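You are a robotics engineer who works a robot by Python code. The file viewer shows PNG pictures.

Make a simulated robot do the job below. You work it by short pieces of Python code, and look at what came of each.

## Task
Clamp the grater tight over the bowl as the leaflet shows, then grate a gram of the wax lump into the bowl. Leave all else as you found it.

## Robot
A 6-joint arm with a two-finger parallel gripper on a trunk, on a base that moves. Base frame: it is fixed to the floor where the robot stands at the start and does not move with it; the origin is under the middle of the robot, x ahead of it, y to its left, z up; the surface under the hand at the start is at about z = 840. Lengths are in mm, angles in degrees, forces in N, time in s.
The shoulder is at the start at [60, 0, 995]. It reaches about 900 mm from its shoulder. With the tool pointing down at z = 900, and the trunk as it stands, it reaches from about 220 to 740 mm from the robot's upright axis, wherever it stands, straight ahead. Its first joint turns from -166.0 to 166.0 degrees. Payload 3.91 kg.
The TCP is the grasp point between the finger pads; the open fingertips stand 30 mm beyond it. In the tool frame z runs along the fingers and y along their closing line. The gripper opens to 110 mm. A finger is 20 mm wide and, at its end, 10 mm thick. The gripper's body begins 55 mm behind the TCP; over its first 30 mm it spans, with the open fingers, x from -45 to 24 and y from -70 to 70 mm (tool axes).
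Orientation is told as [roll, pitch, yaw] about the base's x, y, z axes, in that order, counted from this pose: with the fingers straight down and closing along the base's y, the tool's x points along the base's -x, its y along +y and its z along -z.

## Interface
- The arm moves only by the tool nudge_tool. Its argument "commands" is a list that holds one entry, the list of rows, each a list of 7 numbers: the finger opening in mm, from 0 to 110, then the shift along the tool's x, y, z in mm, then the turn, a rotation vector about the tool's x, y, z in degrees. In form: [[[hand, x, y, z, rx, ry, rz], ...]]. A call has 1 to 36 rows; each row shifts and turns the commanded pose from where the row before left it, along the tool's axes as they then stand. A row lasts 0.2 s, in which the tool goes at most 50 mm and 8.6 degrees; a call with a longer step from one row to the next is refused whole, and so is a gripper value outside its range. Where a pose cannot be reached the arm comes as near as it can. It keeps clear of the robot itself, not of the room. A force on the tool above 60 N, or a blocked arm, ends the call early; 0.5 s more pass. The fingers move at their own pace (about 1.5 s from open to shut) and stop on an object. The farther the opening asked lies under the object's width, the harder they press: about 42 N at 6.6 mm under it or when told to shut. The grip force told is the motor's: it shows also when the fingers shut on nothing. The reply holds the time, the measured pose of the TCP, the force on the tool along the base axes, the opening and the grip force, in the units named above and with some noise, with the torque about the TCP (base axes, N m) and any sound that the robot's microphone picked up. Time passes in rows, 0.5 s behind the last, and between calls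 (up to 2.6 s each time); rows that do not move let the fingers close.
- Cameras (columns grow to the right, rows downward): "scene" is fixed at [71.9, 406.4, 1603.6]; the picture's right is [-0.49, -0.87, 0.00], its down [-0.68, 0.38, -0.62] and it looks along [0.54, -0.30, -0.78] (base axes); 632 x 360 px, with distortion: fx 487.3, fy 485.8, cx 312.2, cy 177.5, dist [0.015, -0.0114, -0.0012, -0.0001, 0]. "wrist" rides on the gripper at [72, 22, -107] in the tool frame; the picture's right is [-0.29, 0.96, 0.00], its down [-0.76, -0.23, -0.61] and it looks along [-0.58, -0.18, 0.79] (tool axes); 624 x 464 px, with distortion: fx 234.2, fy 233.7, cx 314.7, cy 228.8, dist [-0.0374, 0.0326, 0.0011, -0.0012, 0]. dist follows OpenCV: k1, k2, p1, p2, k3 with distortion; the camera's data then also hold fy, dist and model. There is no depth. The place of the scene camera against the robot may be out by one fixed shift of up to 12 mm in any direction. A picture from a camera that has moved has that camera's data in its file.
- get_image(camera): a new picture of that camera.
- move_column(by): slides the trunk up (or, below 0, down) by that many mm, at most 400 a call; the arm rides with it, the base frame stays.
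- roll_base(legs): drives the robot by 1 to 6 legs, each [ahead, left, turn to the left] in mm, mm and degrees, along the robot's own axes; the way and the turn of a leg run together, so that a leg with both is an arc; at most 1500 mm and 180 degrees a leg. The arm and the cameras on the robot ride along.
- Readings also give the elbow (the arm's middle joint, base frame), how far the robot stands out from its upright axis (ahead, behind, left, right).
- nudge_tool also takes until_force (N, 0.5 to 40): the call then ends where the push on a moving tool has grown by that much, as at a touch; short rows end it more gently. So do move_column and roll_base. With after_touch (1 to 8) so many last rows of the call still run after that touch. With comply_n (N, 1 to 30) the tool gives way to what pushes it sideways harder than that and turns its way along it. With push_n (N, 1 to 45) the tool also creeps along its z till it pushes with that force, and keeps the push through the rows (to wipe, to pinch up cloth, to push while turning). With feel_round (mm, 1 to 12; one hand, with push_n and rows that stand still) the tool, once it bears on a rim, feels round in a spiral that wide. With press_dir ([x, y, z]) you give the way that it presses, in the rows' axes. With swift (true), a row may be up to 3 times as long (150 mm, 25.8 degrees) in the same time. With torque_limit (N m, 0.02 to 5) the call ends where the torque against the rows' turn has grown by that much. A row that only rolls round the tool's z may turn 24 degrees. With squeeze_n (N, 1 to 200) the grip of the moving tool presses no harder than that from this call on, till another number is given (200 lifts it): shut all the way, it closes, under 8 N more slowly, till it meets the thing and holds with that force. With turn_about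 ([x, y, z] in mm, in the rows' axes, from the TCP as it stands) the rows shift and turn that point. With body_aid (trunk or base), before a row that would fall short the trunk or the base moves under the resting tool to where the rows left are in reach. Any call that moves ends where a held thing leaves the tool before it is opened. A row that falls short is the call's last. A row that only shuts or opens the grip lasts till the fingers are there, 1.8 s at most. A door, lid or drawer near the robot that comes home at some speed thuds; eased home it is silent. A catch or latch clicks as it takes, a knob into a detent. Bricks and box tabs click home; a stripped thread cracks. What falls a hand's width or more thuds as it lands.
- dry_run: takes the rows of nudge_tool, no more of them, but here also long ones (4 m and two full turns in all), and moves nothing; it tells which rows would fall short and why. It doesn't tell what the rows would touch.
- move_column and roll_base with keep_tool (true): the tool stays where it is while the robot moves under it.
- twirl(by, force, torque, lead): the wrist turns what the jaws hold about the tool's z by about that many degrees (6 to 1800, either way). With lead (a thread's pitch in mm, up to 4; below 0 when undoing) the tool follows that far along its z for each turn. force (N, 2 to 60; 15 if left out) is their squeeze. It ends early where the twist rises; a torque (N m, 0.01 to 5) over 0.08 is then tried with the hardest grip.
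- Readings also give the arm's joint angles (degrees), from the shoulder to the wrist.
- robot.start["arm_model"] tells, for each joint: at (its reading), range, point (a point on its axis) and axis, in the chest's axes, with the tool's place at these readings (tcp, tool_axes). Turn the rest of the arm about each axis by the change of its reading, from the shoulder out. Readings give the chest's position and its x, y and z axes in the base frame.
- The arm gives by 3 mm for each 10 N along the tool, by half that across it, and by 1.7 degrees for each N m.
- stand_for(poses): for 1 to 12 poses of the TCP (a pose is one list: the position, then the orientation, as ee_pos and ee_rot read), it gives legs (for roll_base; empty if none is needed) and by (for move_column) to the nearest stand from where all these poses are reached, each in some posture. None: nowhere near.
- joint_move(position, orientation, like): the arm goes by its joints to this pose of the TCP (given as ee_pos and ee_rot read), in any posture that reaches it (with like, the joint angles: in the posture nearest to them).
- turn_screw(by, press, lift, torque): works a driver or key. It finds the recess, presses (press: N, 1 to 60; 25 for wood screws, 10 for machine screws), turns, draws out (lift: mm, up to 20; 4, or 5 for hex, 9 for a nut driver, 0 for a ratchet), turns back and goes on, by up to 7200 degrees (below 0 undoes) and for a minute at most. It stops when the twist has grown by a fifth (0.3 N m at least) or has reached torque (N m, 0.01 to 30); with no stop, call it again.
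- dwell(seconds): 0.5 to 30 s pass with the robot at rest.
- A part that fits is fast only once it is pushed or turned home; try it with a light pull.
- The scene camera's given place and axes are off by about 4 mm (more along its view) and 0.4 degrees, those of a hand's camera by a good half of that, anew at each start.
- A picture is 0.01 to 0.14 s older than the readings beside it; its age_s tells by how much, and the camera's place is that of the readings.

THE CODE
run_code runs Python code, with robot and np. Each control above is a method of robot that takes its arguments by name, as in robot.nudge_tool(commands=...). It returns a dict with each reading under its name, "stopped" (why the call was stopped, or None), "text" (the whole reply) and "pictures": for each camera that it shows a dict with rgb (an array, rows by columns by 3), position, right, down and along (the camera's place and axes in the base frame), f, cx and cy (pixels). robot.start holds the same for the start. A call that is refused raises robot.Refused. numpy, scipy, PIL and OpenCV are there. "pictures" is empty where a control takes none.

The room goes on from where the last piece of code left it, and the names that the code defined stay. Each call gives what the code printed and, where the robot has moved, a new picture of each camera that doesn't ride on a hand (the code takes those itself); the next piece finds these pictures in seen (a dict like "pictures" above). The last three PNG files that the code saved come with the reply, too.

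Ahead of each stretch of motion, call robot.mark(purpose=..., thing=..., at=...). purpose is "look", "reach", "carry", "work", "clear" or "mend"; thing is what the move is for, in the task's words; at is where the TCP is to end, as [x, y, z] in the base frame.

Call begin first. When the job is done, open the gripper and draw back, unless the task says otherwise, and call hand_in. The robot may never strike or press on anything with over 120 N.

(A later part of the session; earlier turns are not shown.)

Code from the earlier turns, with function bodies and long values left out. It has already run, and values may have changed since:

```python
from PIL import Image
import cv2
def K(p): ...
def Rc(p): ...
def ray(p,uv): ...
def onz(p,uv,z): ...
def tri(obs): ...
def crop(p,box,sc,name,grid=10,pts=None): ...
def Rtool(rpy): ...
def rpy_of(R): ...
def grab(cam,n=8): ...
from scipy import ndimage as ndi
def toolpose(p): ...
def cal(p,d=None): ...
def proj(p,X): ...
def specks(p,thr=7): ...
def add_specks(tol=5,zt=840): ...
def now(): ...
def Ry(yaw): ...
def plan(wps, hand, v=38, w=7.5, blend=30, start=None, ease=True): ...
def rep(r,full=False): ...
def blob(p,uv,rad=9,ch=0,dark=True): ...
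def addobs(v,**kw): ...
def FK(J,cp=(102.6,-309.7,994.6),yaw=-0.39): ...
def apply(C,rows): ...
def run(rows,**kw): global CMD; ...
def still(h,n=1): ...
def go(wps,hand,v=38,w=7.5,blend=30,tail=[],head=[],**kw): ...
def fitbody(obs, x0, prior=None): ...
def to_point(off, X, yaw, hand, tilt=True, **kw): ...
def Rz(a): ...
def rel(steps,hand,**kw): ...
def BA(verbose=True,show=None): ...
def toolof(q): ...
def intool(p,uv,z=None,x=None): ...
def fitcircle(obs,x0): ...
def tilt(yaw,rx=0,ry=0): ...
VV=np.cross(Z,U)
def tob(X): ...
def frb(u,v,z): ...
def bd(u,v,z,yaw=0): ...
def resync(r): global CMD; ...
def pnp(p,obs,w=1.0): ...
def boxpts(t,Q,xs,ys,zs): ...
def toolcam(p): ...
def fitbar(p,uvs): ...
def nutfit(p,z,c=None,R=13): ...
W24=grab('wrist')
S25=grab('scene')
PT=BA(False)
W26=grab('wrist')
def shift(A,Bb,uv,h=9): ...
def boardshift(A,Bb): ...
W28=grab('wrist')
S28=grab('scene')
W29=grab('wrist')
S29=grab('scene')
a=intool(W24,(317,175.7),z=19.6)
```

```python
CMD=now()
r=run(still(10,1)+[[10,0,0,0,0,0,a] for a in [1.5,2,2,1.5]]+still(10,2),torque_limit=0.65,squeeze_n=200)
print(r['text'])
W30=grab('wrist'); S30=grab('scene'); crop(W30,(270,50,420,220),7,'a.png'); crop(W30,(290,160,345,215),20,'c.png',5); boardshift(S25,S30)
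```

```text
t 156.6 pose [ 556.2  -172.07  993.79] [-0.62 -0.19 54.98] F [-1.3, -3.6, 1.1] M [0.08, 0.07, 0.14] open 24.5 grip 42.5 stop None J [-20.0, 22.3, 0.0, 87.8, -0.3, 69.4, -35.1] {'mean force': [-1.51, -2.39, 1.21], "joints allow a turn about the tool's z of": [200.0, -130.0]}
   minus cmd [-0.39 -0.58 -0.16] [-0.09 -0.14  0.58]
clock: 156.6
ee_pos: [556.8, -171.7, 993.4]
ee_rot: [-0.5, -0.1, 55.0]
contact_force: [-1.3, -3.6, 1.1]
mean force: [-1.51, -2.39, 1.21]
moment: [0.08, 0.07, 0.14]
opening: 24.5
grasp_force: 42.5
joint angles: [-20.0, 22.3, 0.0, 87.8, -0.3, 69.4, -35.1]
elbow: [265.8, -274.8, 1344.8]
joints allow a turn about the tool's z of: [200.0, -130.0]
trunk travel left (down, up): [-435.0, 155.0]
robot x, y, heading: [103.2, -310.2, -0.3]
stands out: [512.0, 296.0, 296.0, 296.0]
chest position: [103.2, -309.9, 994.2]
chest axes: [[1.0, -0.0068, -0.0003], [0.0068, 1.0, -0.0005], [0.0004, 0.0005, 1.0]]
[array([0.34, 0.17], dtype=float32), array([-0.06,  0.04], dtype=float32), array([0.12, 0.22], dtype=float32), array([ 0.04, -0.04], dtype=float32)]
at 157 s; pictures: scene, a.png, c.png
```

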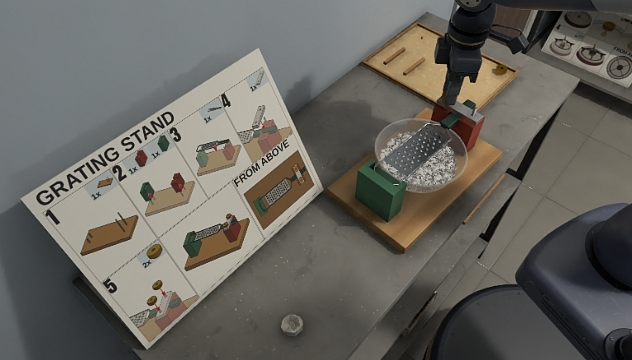

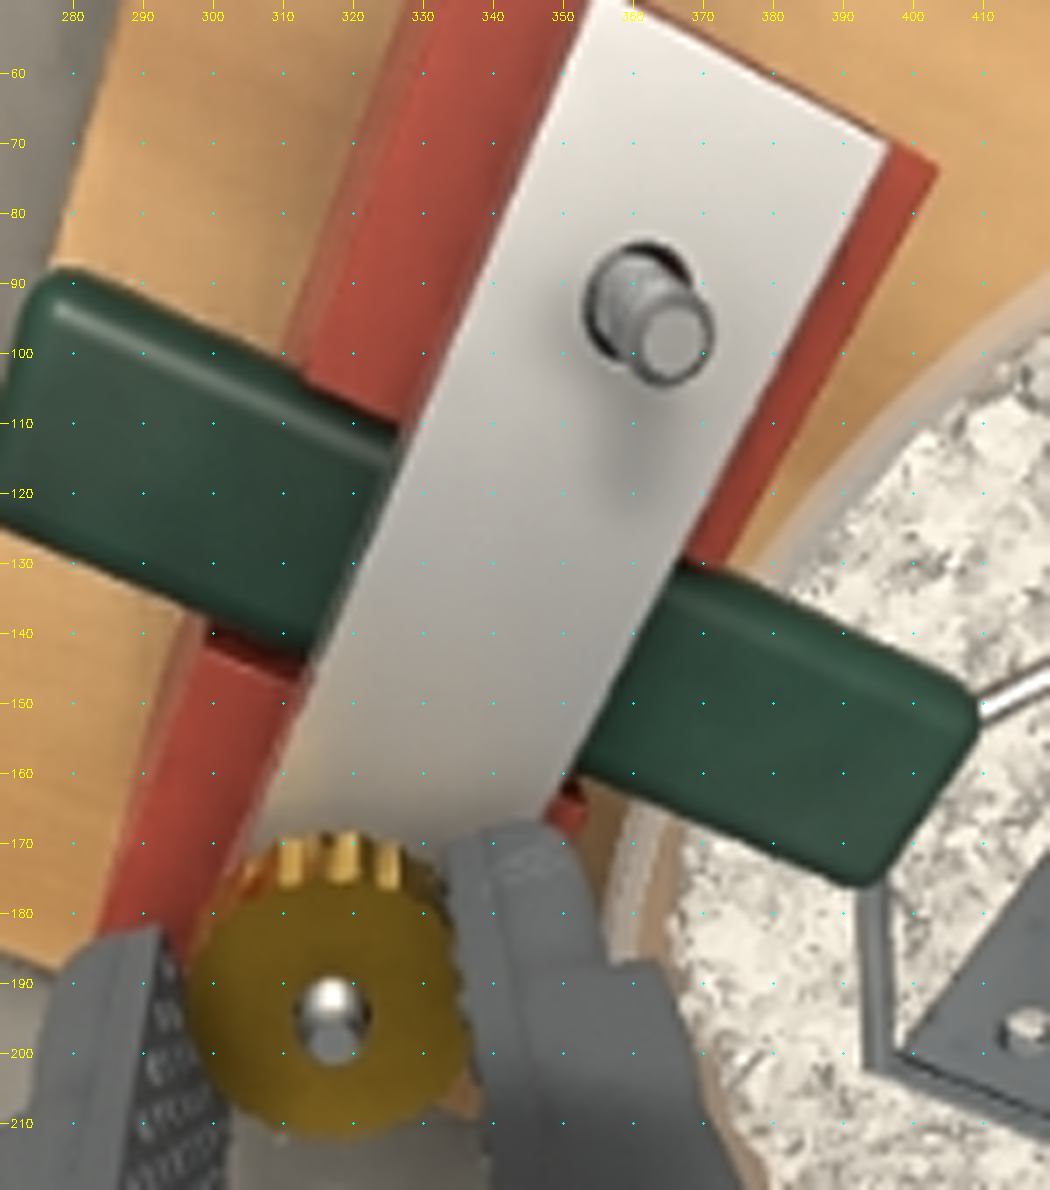

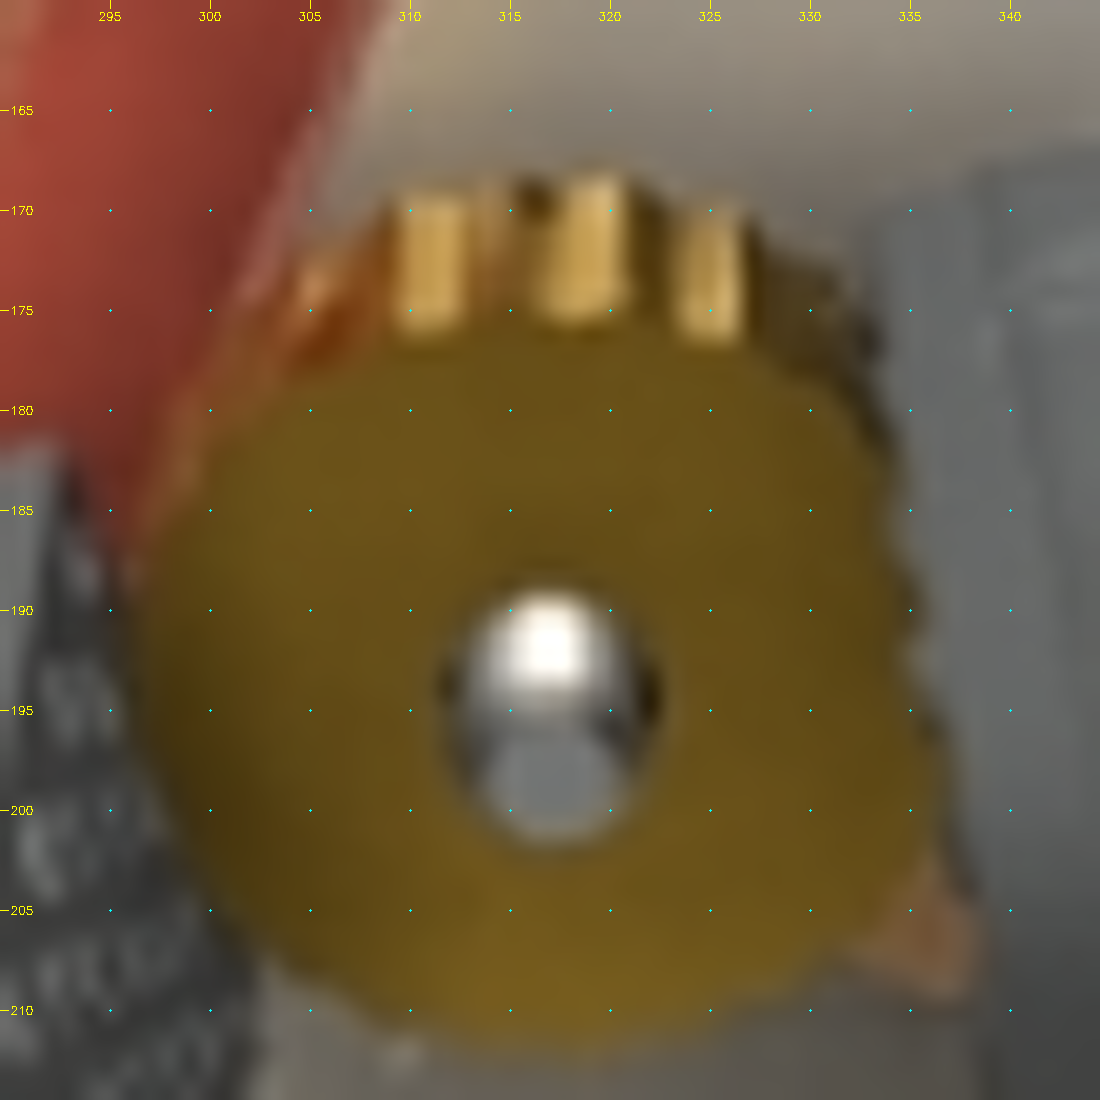

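```python
r=run([[10,0,0,0,0,0,a] for a in [2,3,3,3,2]],torque_limit=0.5)
W31=grab('wrist'); S31=grab('scene'); crop(W31,(290,160,345,215),20,'c.png',5); boardshift(S25,S31)
```

```text
t 158.3 pose [ 557.17 -171.09  993.22] [-0.76 -0.49 42.18] F [2.5, -1.4, 0.3] M [-0.01, -0.04, 0.32] open 25.0 grip 42.0 stop None J [-20.2, 22.2, 0.0, 87.9, -0.5, 69.1, -22.2] {"joints allow a turn about the tool's z of": [190.0, -150.0]}
   minus cmd [ 0.57  0.4  -0.73] [-0.13 -0.39  0.76]
[array([0.33, 0.17], dtype=float32), array([-0.04,  0.  ], dtype=float32), array([0.12, 0.21], dtype=float32), array([ 0.07, -0.01], dtype=float32)]
at 158 s; pictures: scene, c.png
```

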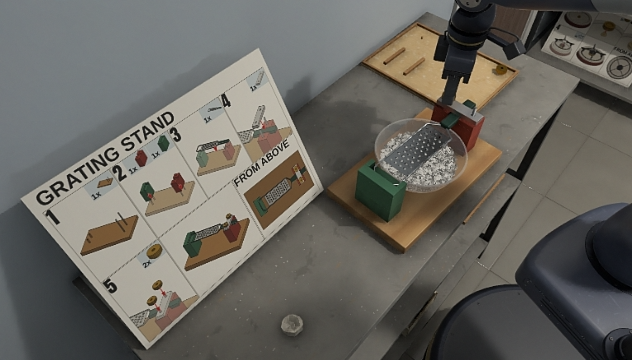

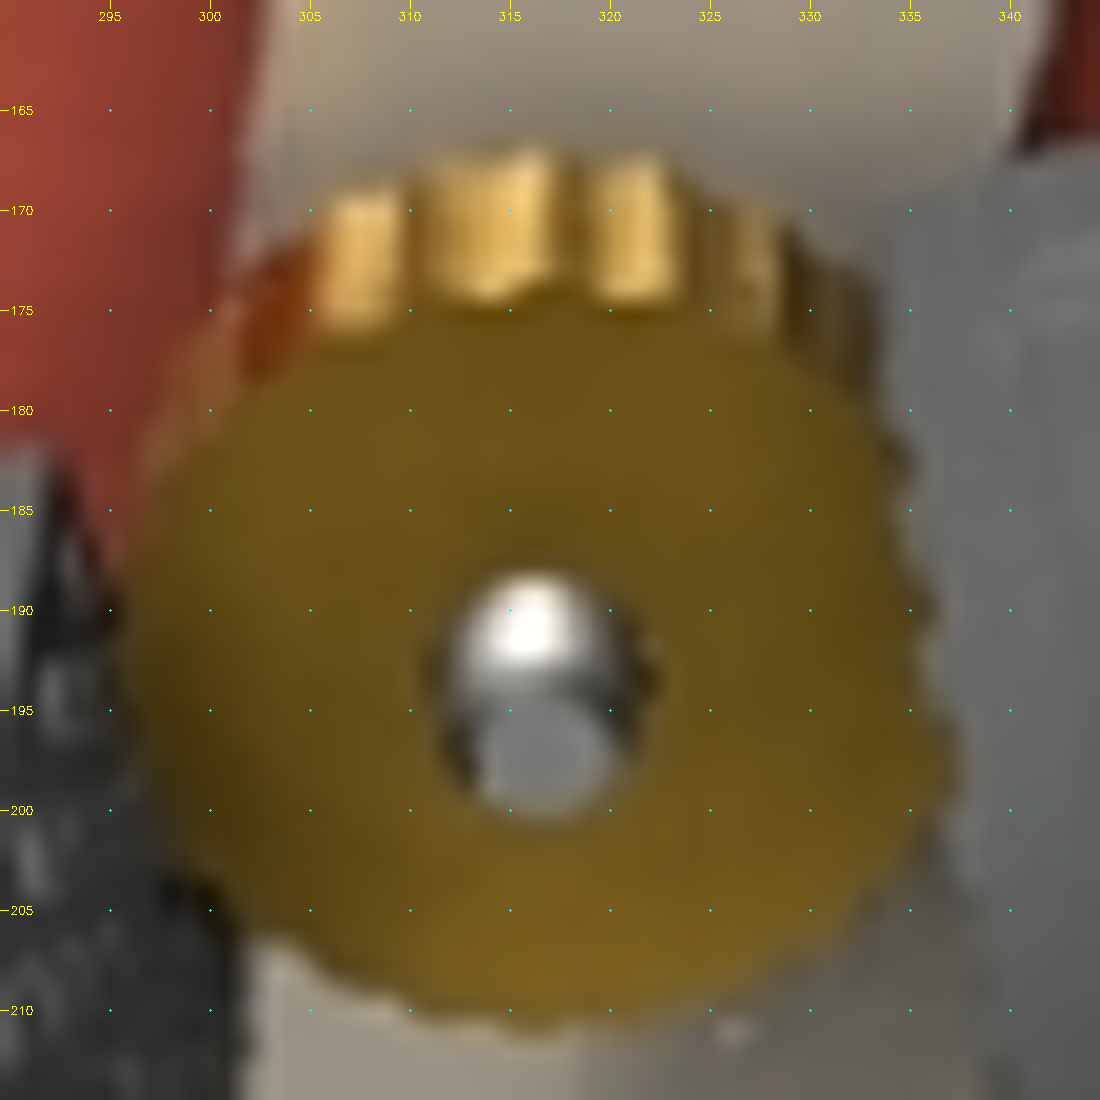

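```python
r=run([[10,0,0,0,0,0,a] for a in [3,5,6,6,6,4]],torque_limit=0.35)
print(r['text'])
W32=grab('wrist'); S32=grab('scene'); crop(W32,(290,160,345,215),20,'c.png',5); boardshift(S25,S32)
def rimprofile(p,cuv,z=21.5):
    q=toolcam(p); c=intool(p,cuv,z=z); t,Q=toolpose(p); yaw=rpy_of(Q)[2]
    A=np.radians(np.arange(0,360,0.25)); rs=np.arange(10,16,0.06)
    X=c+(rs[:,None,None]*np.stack([np.cos(A+np.radians(yaw)),np.sin(A+np.radians(yaw)),0*A],-1)[None]); uv=proj(q,X.reshape(-1,3)).reshape(len(rs),len(A),2).astype(np.float32)
    return cv2.remap(p['rgb'],uv[...,0],uv[...,1],cv2.INTER_CUBIC)
Image.fromarray(np.vstack([rimprofile(W29,(317.3,193.4)),rimprofile(W30,(317,194.2)),rimprofile(W31,(316.3,193.2)),rimprofile(W32,(316.6,193.5))])).save('a.png')
```

```text
t 159.8 pose [ 556.31 -171.45  993.42] [-0.43 -0.52 12.32] F [0.5, -2.5, 0.4] M [0.02, -0.01, 0.32] open 24.8 grip 42.2 stop None J [-20.1, 22.2, 0.0, 87.9, -0.5, 69.4, 7.6] {"joints allow a turn about the tool's z of": [160.0, -180.0]}
   minus cmd [-0.29  0.04 -0.53] [-0.2  -0.12  0.91]
clock: 159.8
ee_pos: [557.1, -171.0, 994.5]
ee_rot: [-0.4, -0.5, 12.2]
contact_force: [0.5, -2.5, 0.4]
moment: [0.02, -0.01, 0.32]
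opening: 24.8
grasp_force: 42.2
joint angles: [-20.1, 22.2, 0.0, 87.9, -0.5, 69.4, 7.6]
elbow: [265.8, -274.9, 1343.4]
joints allow a turn about the tool's z of: [160.0, -180.0]
trunk travel left (down, up): [-435.0, 155.0]
robot x, y, heading: [103.1, -310.2, -0.3]
stands out: [501.0, 296.0, 296.0, 296.0]
chest position: [103.5, -309.8, 994.2]
chest axes: [[1.0, -0.0068, -0.0007], [0.0068, 1.0, -0.0006], [0.0007, 0.0006, 1.0]]
[array([0.33, 0.17], dtype=float32), array([-0.07,  0.01], dtype=float32), array([0.11, 0.21], dtype=float32), array([ 0.09, -0.  ], dtype=float32)]
at 160 s; pictures: scene, c.png, a.png
```

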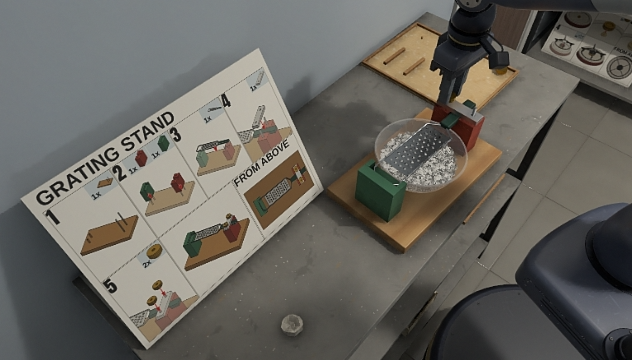

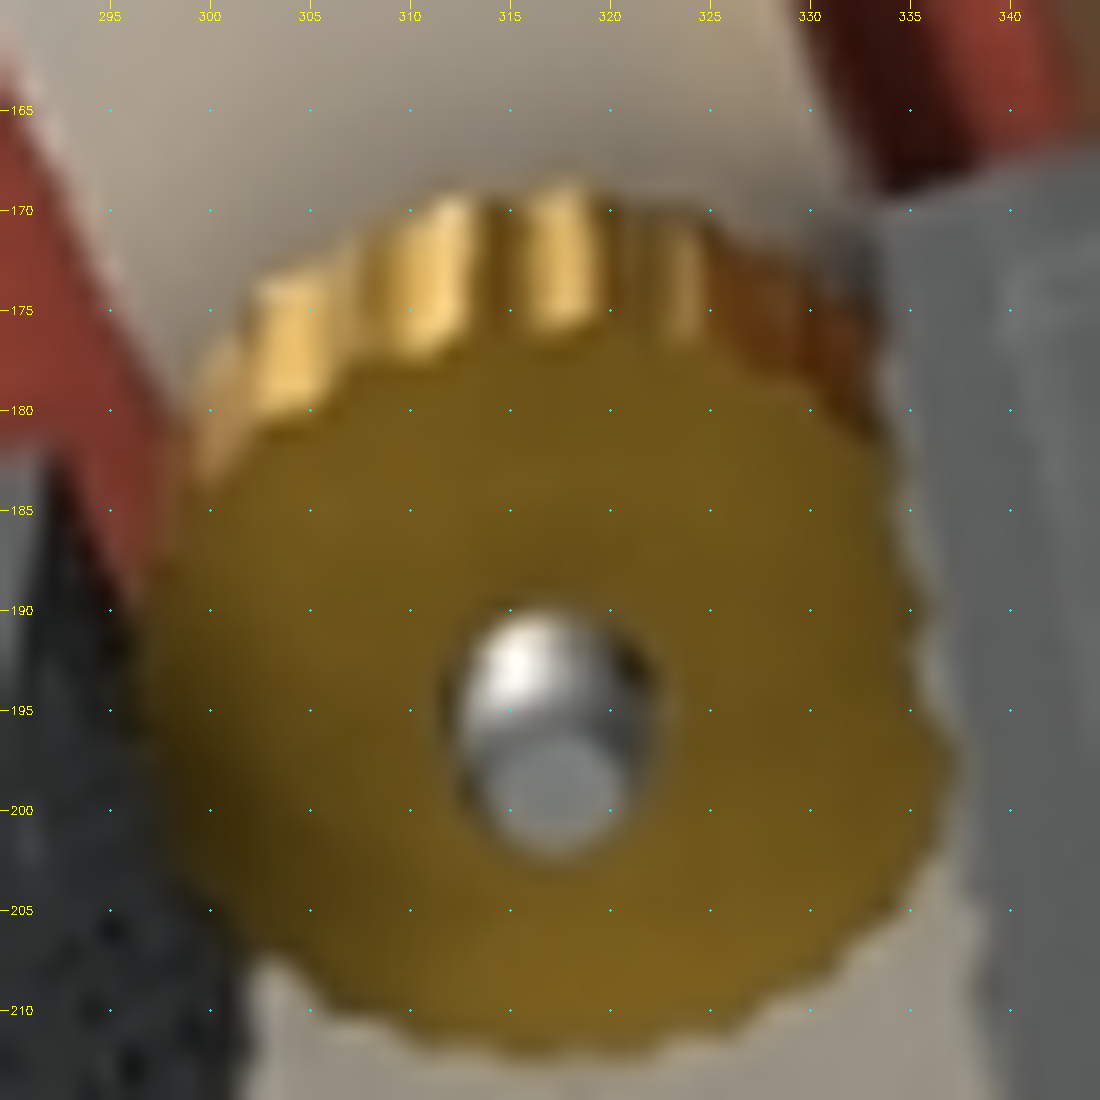

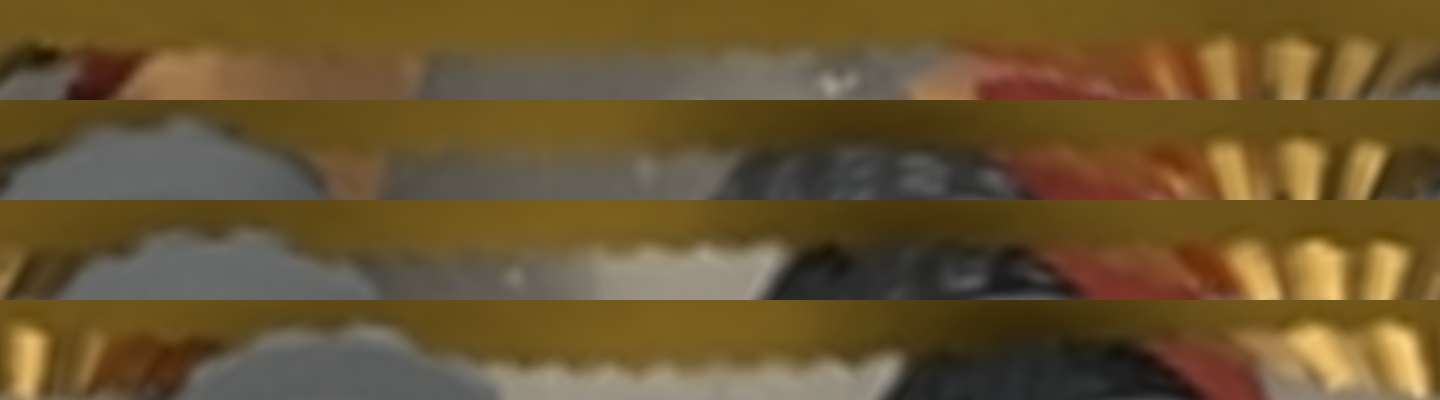

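```python
def knurl(p,cuv,z=21.5,lo=135,hi=232):
    q=toolcam(p); c=intool(p,cuv,z=z); yaw=rpy_of(toolpose(p)[1])[2]
    A=np.arange(lo,hi,0.5); rs=np.arange(11,15.2,0.05); im=p['rgb'][...,2].astype(float); R=[]
    for a in np.radians(A):
        uv=proj(q,c+np.outer(rs,[np.cos(a),np.sin(a),0])); v=ndi.map_coordinates(im,[uv[:,1],uv[:,0]],order=3)
        R.append(11+0.05*np.sum((v[-8:].mean()-v)/(v[-8:].mean()-v[:8].mean())))
    R=np.array(R); R-=np.polyval(np.polyfit(A,R,3),A)
    out={}
    for n in (20,24):
        F=np.sum(R*np.hanning(len(R))*np.exp(1j*n*np.radians(A-yaw)))/len(R)*4; out[n]=(round(abs(F),2),round(np.degrees(np.angle(F))/n,1))
    return out
for p,c in ((W29,(317.3,193.4)),(W30,(317,194.2)),(W31,(316.3,193.2)),(W32,(317.3,195))): print(knurl(p,c,lo=150))
```

```text
{20: (np.float64(0.01), np.float64(6.4)), 24: (np.float64(0.03), np.float64(-0.1))}
{20: (np.float64(0.06), np.float64(-7.9)), 24: (np.float64(0.09), np.float64(1.5))}
{20: (np.float64(0.04), np.float64(-6.8)), 24: (np.float64(0.12), np.float64(5.4))}
{20: (np.float64(0.1), np.float64(-7.2)), 24: (np.float64(0.18), np.float64(-6.6))}
at 160 s; pictures: none, as the robot has not moved
```

```python
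r=run([[0,0,0,0,0,0,a] for a in [4,8,11,11,11,11,7.5,4]],torque_limit=0.45)
W33=grab('wrist'); S33=grab('scene'); crop(W33,(290,160,345,215),20,'c.png',5); boardshift(S25,S33)
print(knurl(W33,(317,194.5),lo=150))
```

```text
t 161.7 pose [ 556.05 -171.05  992.82] [  0.28  -0.65 -55.31] F [-0.6, 0.9, 0.6] M [-0.02, -0.01, 0.29] open 24.8 grip 41.8 stop None J [-20.2, 22.3, 0.0, 87.8, -0.6, 69.4, 75.3] {"joints allow a turn about the tool's z of": [90.0, -240.0]}
   minus cmd [-0.55  0.44 -1.13] [-0.27 -0.11  0.78]
[array([0.34, 0.16], dtype=float32), array([ 0.02, -0.05], dtype=float32), array([0.1 , 0.24], dtype=float32), array([ 0.05, -0.03], dtype=float32)]
{20: (np.float64(0.15), np.float64(-3.3)), 24: (np.float64(0.05), np.float64(-5.9))}
at 162 s; pictures: scene, c.png
```

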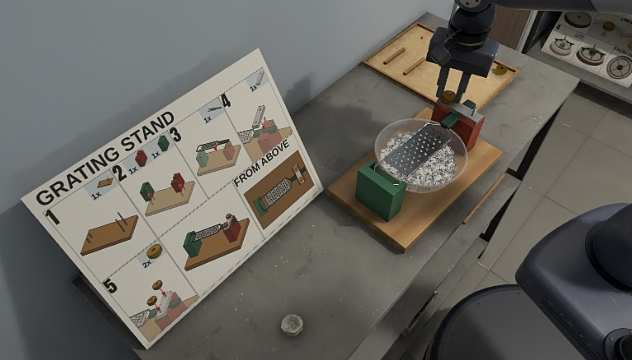

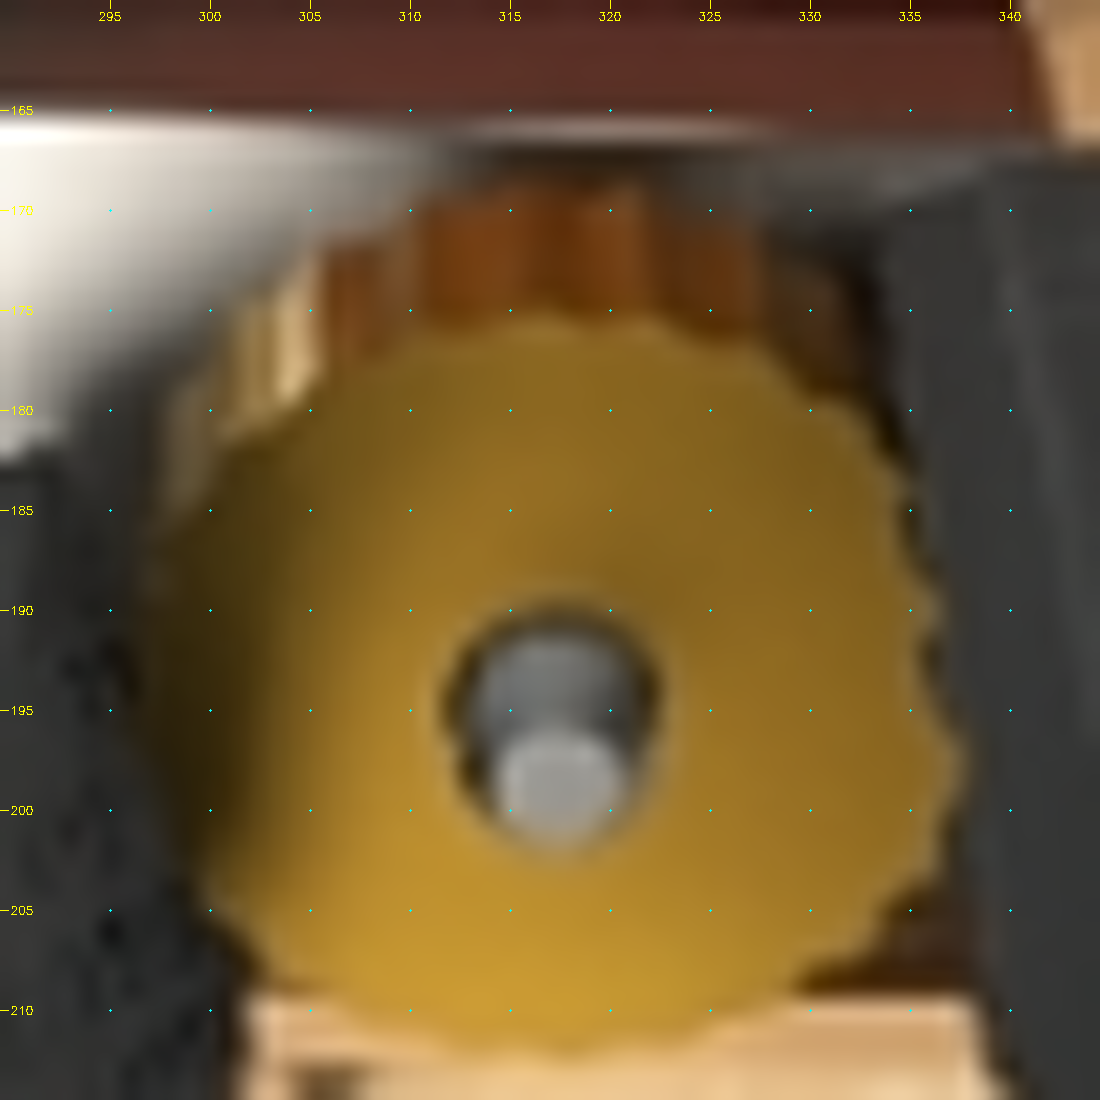

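```python
c=CMD[0]; nB=PT['nutB']
robot.mark(purpose='clear',thing='first nut',at=[float(c[0]),float(c[1]),1030])
r=run(still(38,1))
robot.mark(purpose='reach',thing='second nut',at=[float(nB[0]),float(nB[1]),884])
r=go([([c[0],c[1],1038],CMD[1]),([590,-260,1025],-63),([nB[0],nB[1]-1,950],-73),([nB[0],nB[1]-1,903],-73)],36,blend=20)
W34=grab('wrist'); S34=grab('scene'); crop(W34,(0,0,624,464),2,'w.png',50); crop(W34,(250,130,380,240),10,'a.png'); crop(S34,(420,60,510,150),11,'b.png')
```

```text
t 162.3 pose [ 555.75 -171.5   992.91] [  0.53  -0.49 -55.97] F [-0.3, 0.4, -0.5] M [0.01, -0.01, 0.03] open 37.6 grip 0.0 stop None J [-20.0, 22.1, 0.0, 88.1, -0.3, 69.0, 75.6] {'mean force': [0.08, 0.09, 0.23], "joints allow a turn about the tool's z of": [90.0, -240.0]}
   minus cmd [-0.85 -0.01 -1.04] [ 0.01 -0.24  0.13]
t 165.3 pose [ 654.89 -445.39  904.42] [  0.1   -0.12 -72.7 ] F [0.1, 0.1, 0.0] M [0.02, 0.0, 0.03] open 37.6 grip 0.0 stop None J [14.9, 41.9, 0.0, 74.4, 0.1, 63.4, 57.4] {"joints allow a turn about the tool's z of": [110.0, -230.0]}
   minus cmd [ 0.54 -0.31  1.4 ] [-0.09 -0.13  0.3 ]
at 165 s; pictures: scene, w.png, a.png, b.png
```

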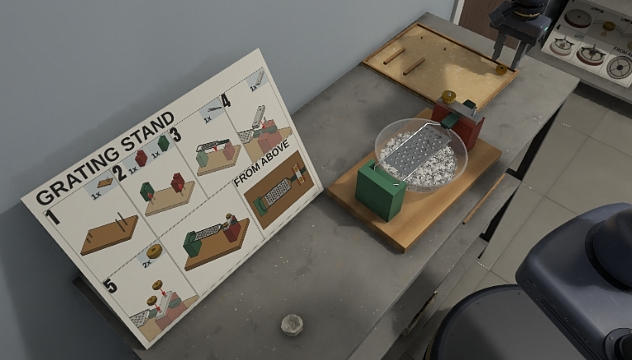

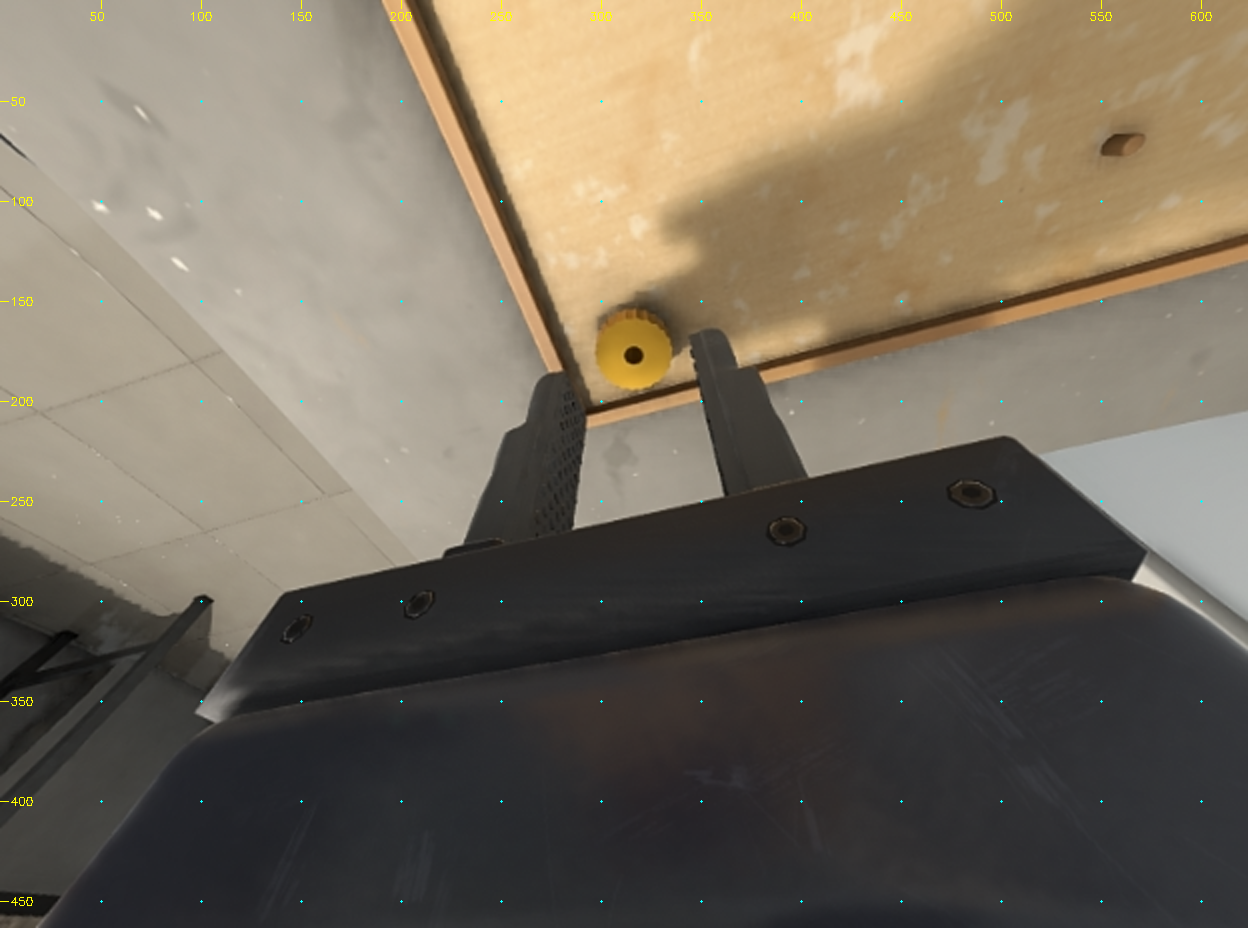

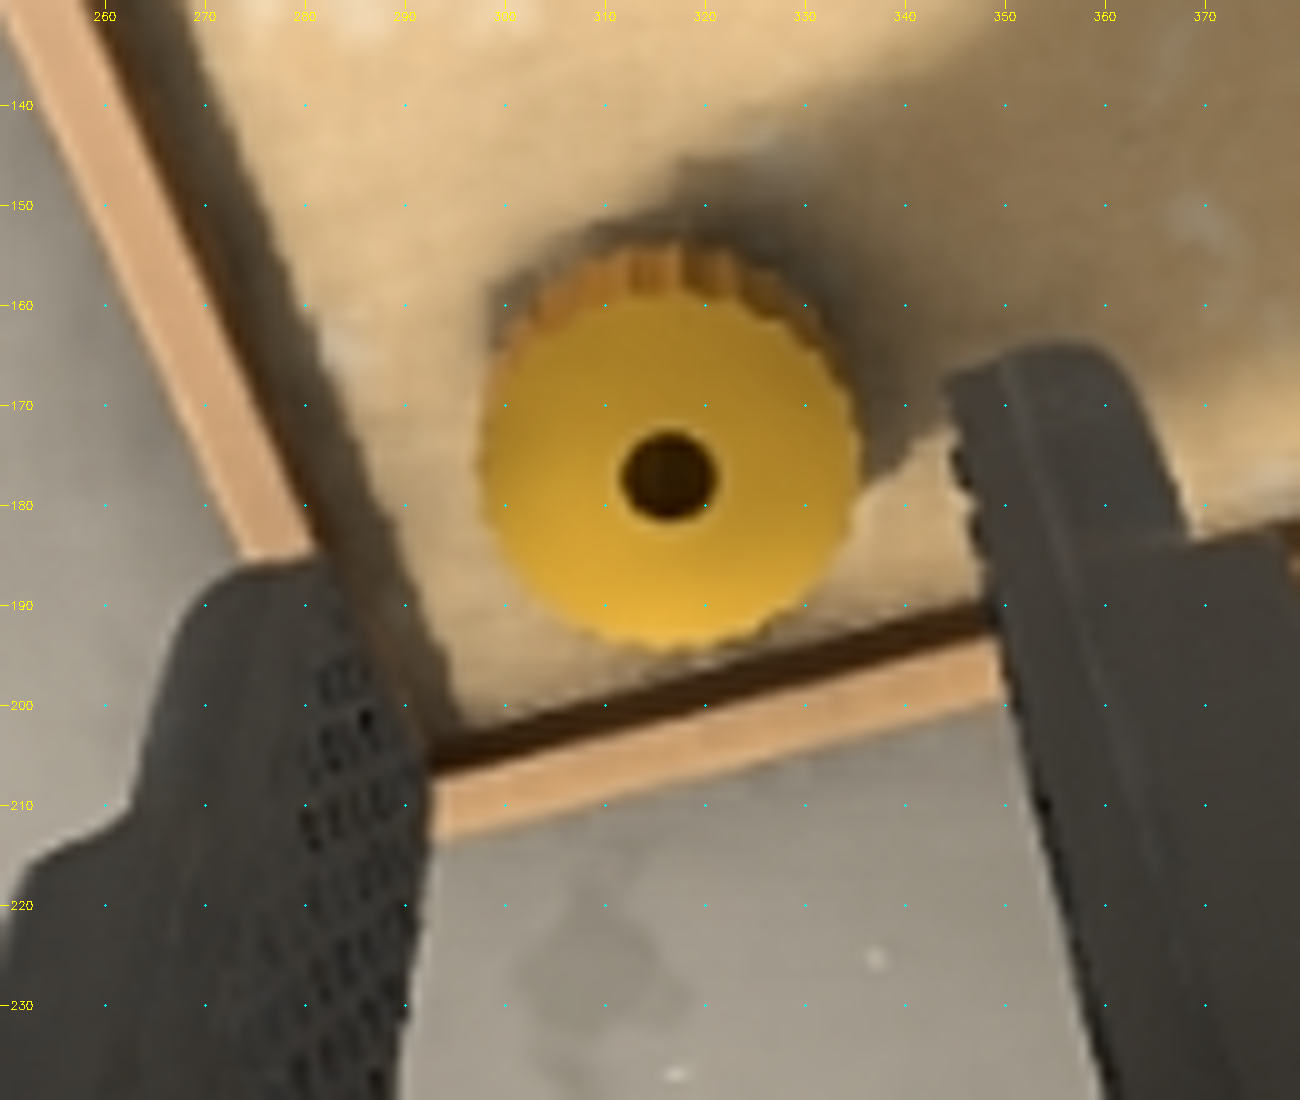

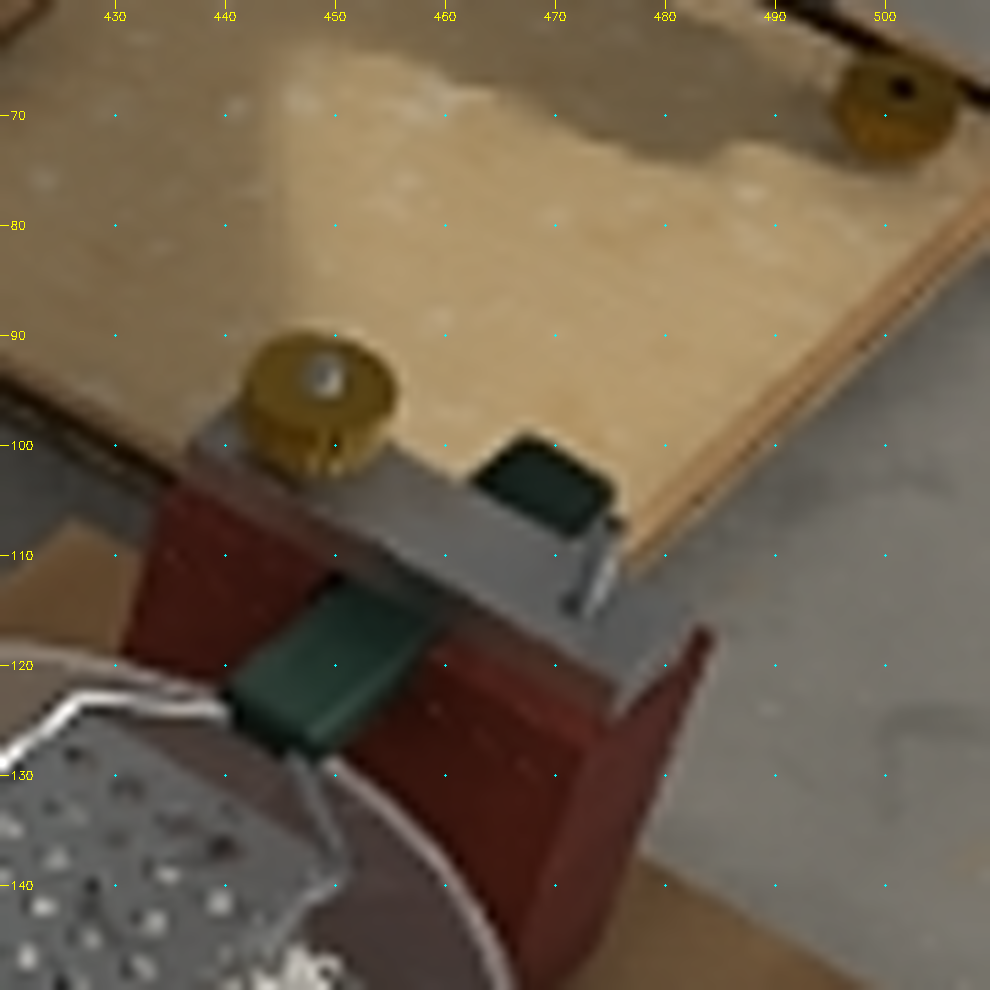

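```python
uv=blob(W34,(316.4,177),8); n=intool(W34,uv,z=42.3); print(n,nutfit(W34,42.3,n)); print('rim',intool(W34,(279.5,180),z=50),intool(W34,(320,200.5),z=50))
d=np.array([n[0],n[1],42.3-21.5])
r=go([(CMD[0]+CMD[1]@(d*[1,1,.4]),CMD[1]),(CMD[0]+CMD[1]@d,CMD[1])],32,v=4.5,blend=3,until_force=5); resync(r)
W35=grab('wrist'); crop(W35,(250,140,380,250),10,'a.png'); print(nutfit(W35,21.5))
```

```text
[ 1.99  0.35 42.3 ] (array([ 1.99,  0.35, 42.3 ]), np.float64(13.100000000000037), np.float64(13.35000000000004))
rim [  4.27 -26.89  50.  ] [-20.77  -3.65  50.  ]
t 167.0 pose [ 652.97 -442.7   882.84] [  0.11  -0.07 -72.7 ] F [-0.6, 0.3, -1.6] M [-0.01, 0.0, -0.01] open 31.9 grip 0.0 stop None J [14.7, 43.5, 0.0, 75.9, 0.1, 60.5, 57.6] {"joints allow a turn about the tool's z of": [110.0, -230.0]}
   minus cmd [-1.14  0.37  0.63] [-0.03 -0.12  0.3 ]
(array([-1.24,  0.98, 21.5 ]), np.float64(13.175000000000038), np.float64(13.500000000000043))
at 167 s; pictures: scene, a.png
```

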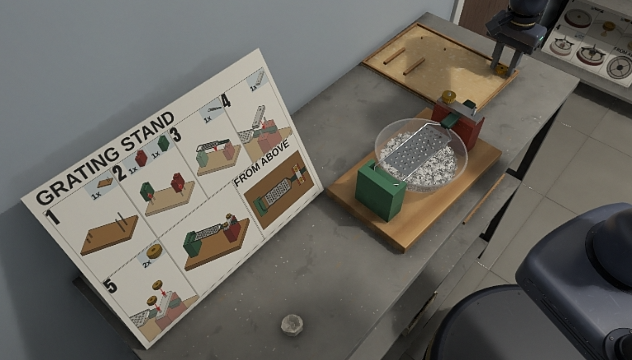

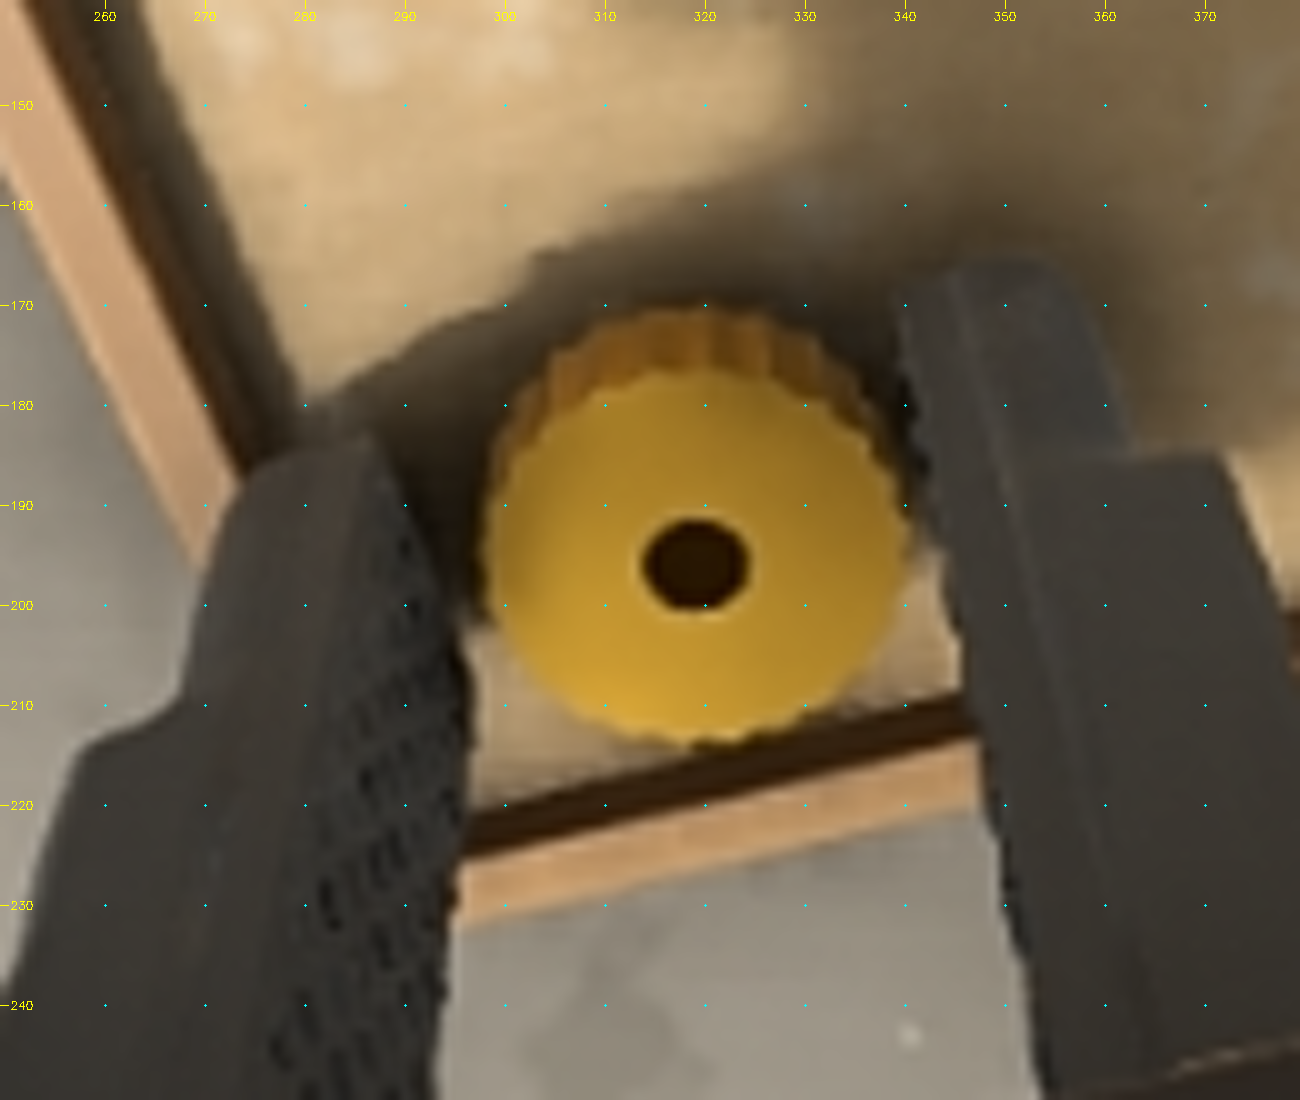

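```python
r=run([[32,-0.4,1.0,0,0,0,0]]+still(12))
assert 23<r['opening']<27
rN=PT['rodNt']-0.6*VV
robot.mark(purpose='carry',thing='second nut onto the near rod',at=[float(rN[0]),float(rN[1]),996])
c=CMD[0]
r=go([([c[0],c[1],950],-63),([550,-265,1036],10),([rN[0],rN[1]+1.5,1036],45),([rN[0],rN[1]+1.5,1017],45)],12,blend=20,w=8.4)
W36=grab('wrist'); S36=grab('scene'); crop(W36,(0,0,624,464),2,'w.png',50); crop(W36,(240,110,420,260),8,'a.png'); crop(S36,(420,60,510,150),11,'b.png')
```

```text
t 168.2 pose [ 654.19 -444.02  882.93] [  0.06  -0.12 -72.79] F [0.5, -1.1, 2.0] M [-0.04, 0.01, 0.0] open 24.2 grip 42.2 stop None J [14.6, 43.7, 0.0, 75.5, 0.0, 60.6, 57.7] {"joints allow a turn about the tool's z of": [110.0, -230.0]}
   minus cmd [-0.99 -0.86  0.71] [-0.1  -0.09  0.21]
t 172.8 pose [ 501.18 -184.57 1014.91] [-0.37 -0.38 45.14] F [-0.4, 0.2, -0.2] M [0.0, 0.01, 0.0] open 24.2 grip 42.4 stop None J [-20.9, 12.6, 0.0, 96.0, -0.1, 70.9, -24.5] {"joints allow a turn about the tool's z of": [190.0, -140.0]}
   minus cmd [ 0.59  0.9  -2.08] [ 0.   -0.53  0.13]
at 173 s; pictures: scene, w.png, a.png, b.png
```

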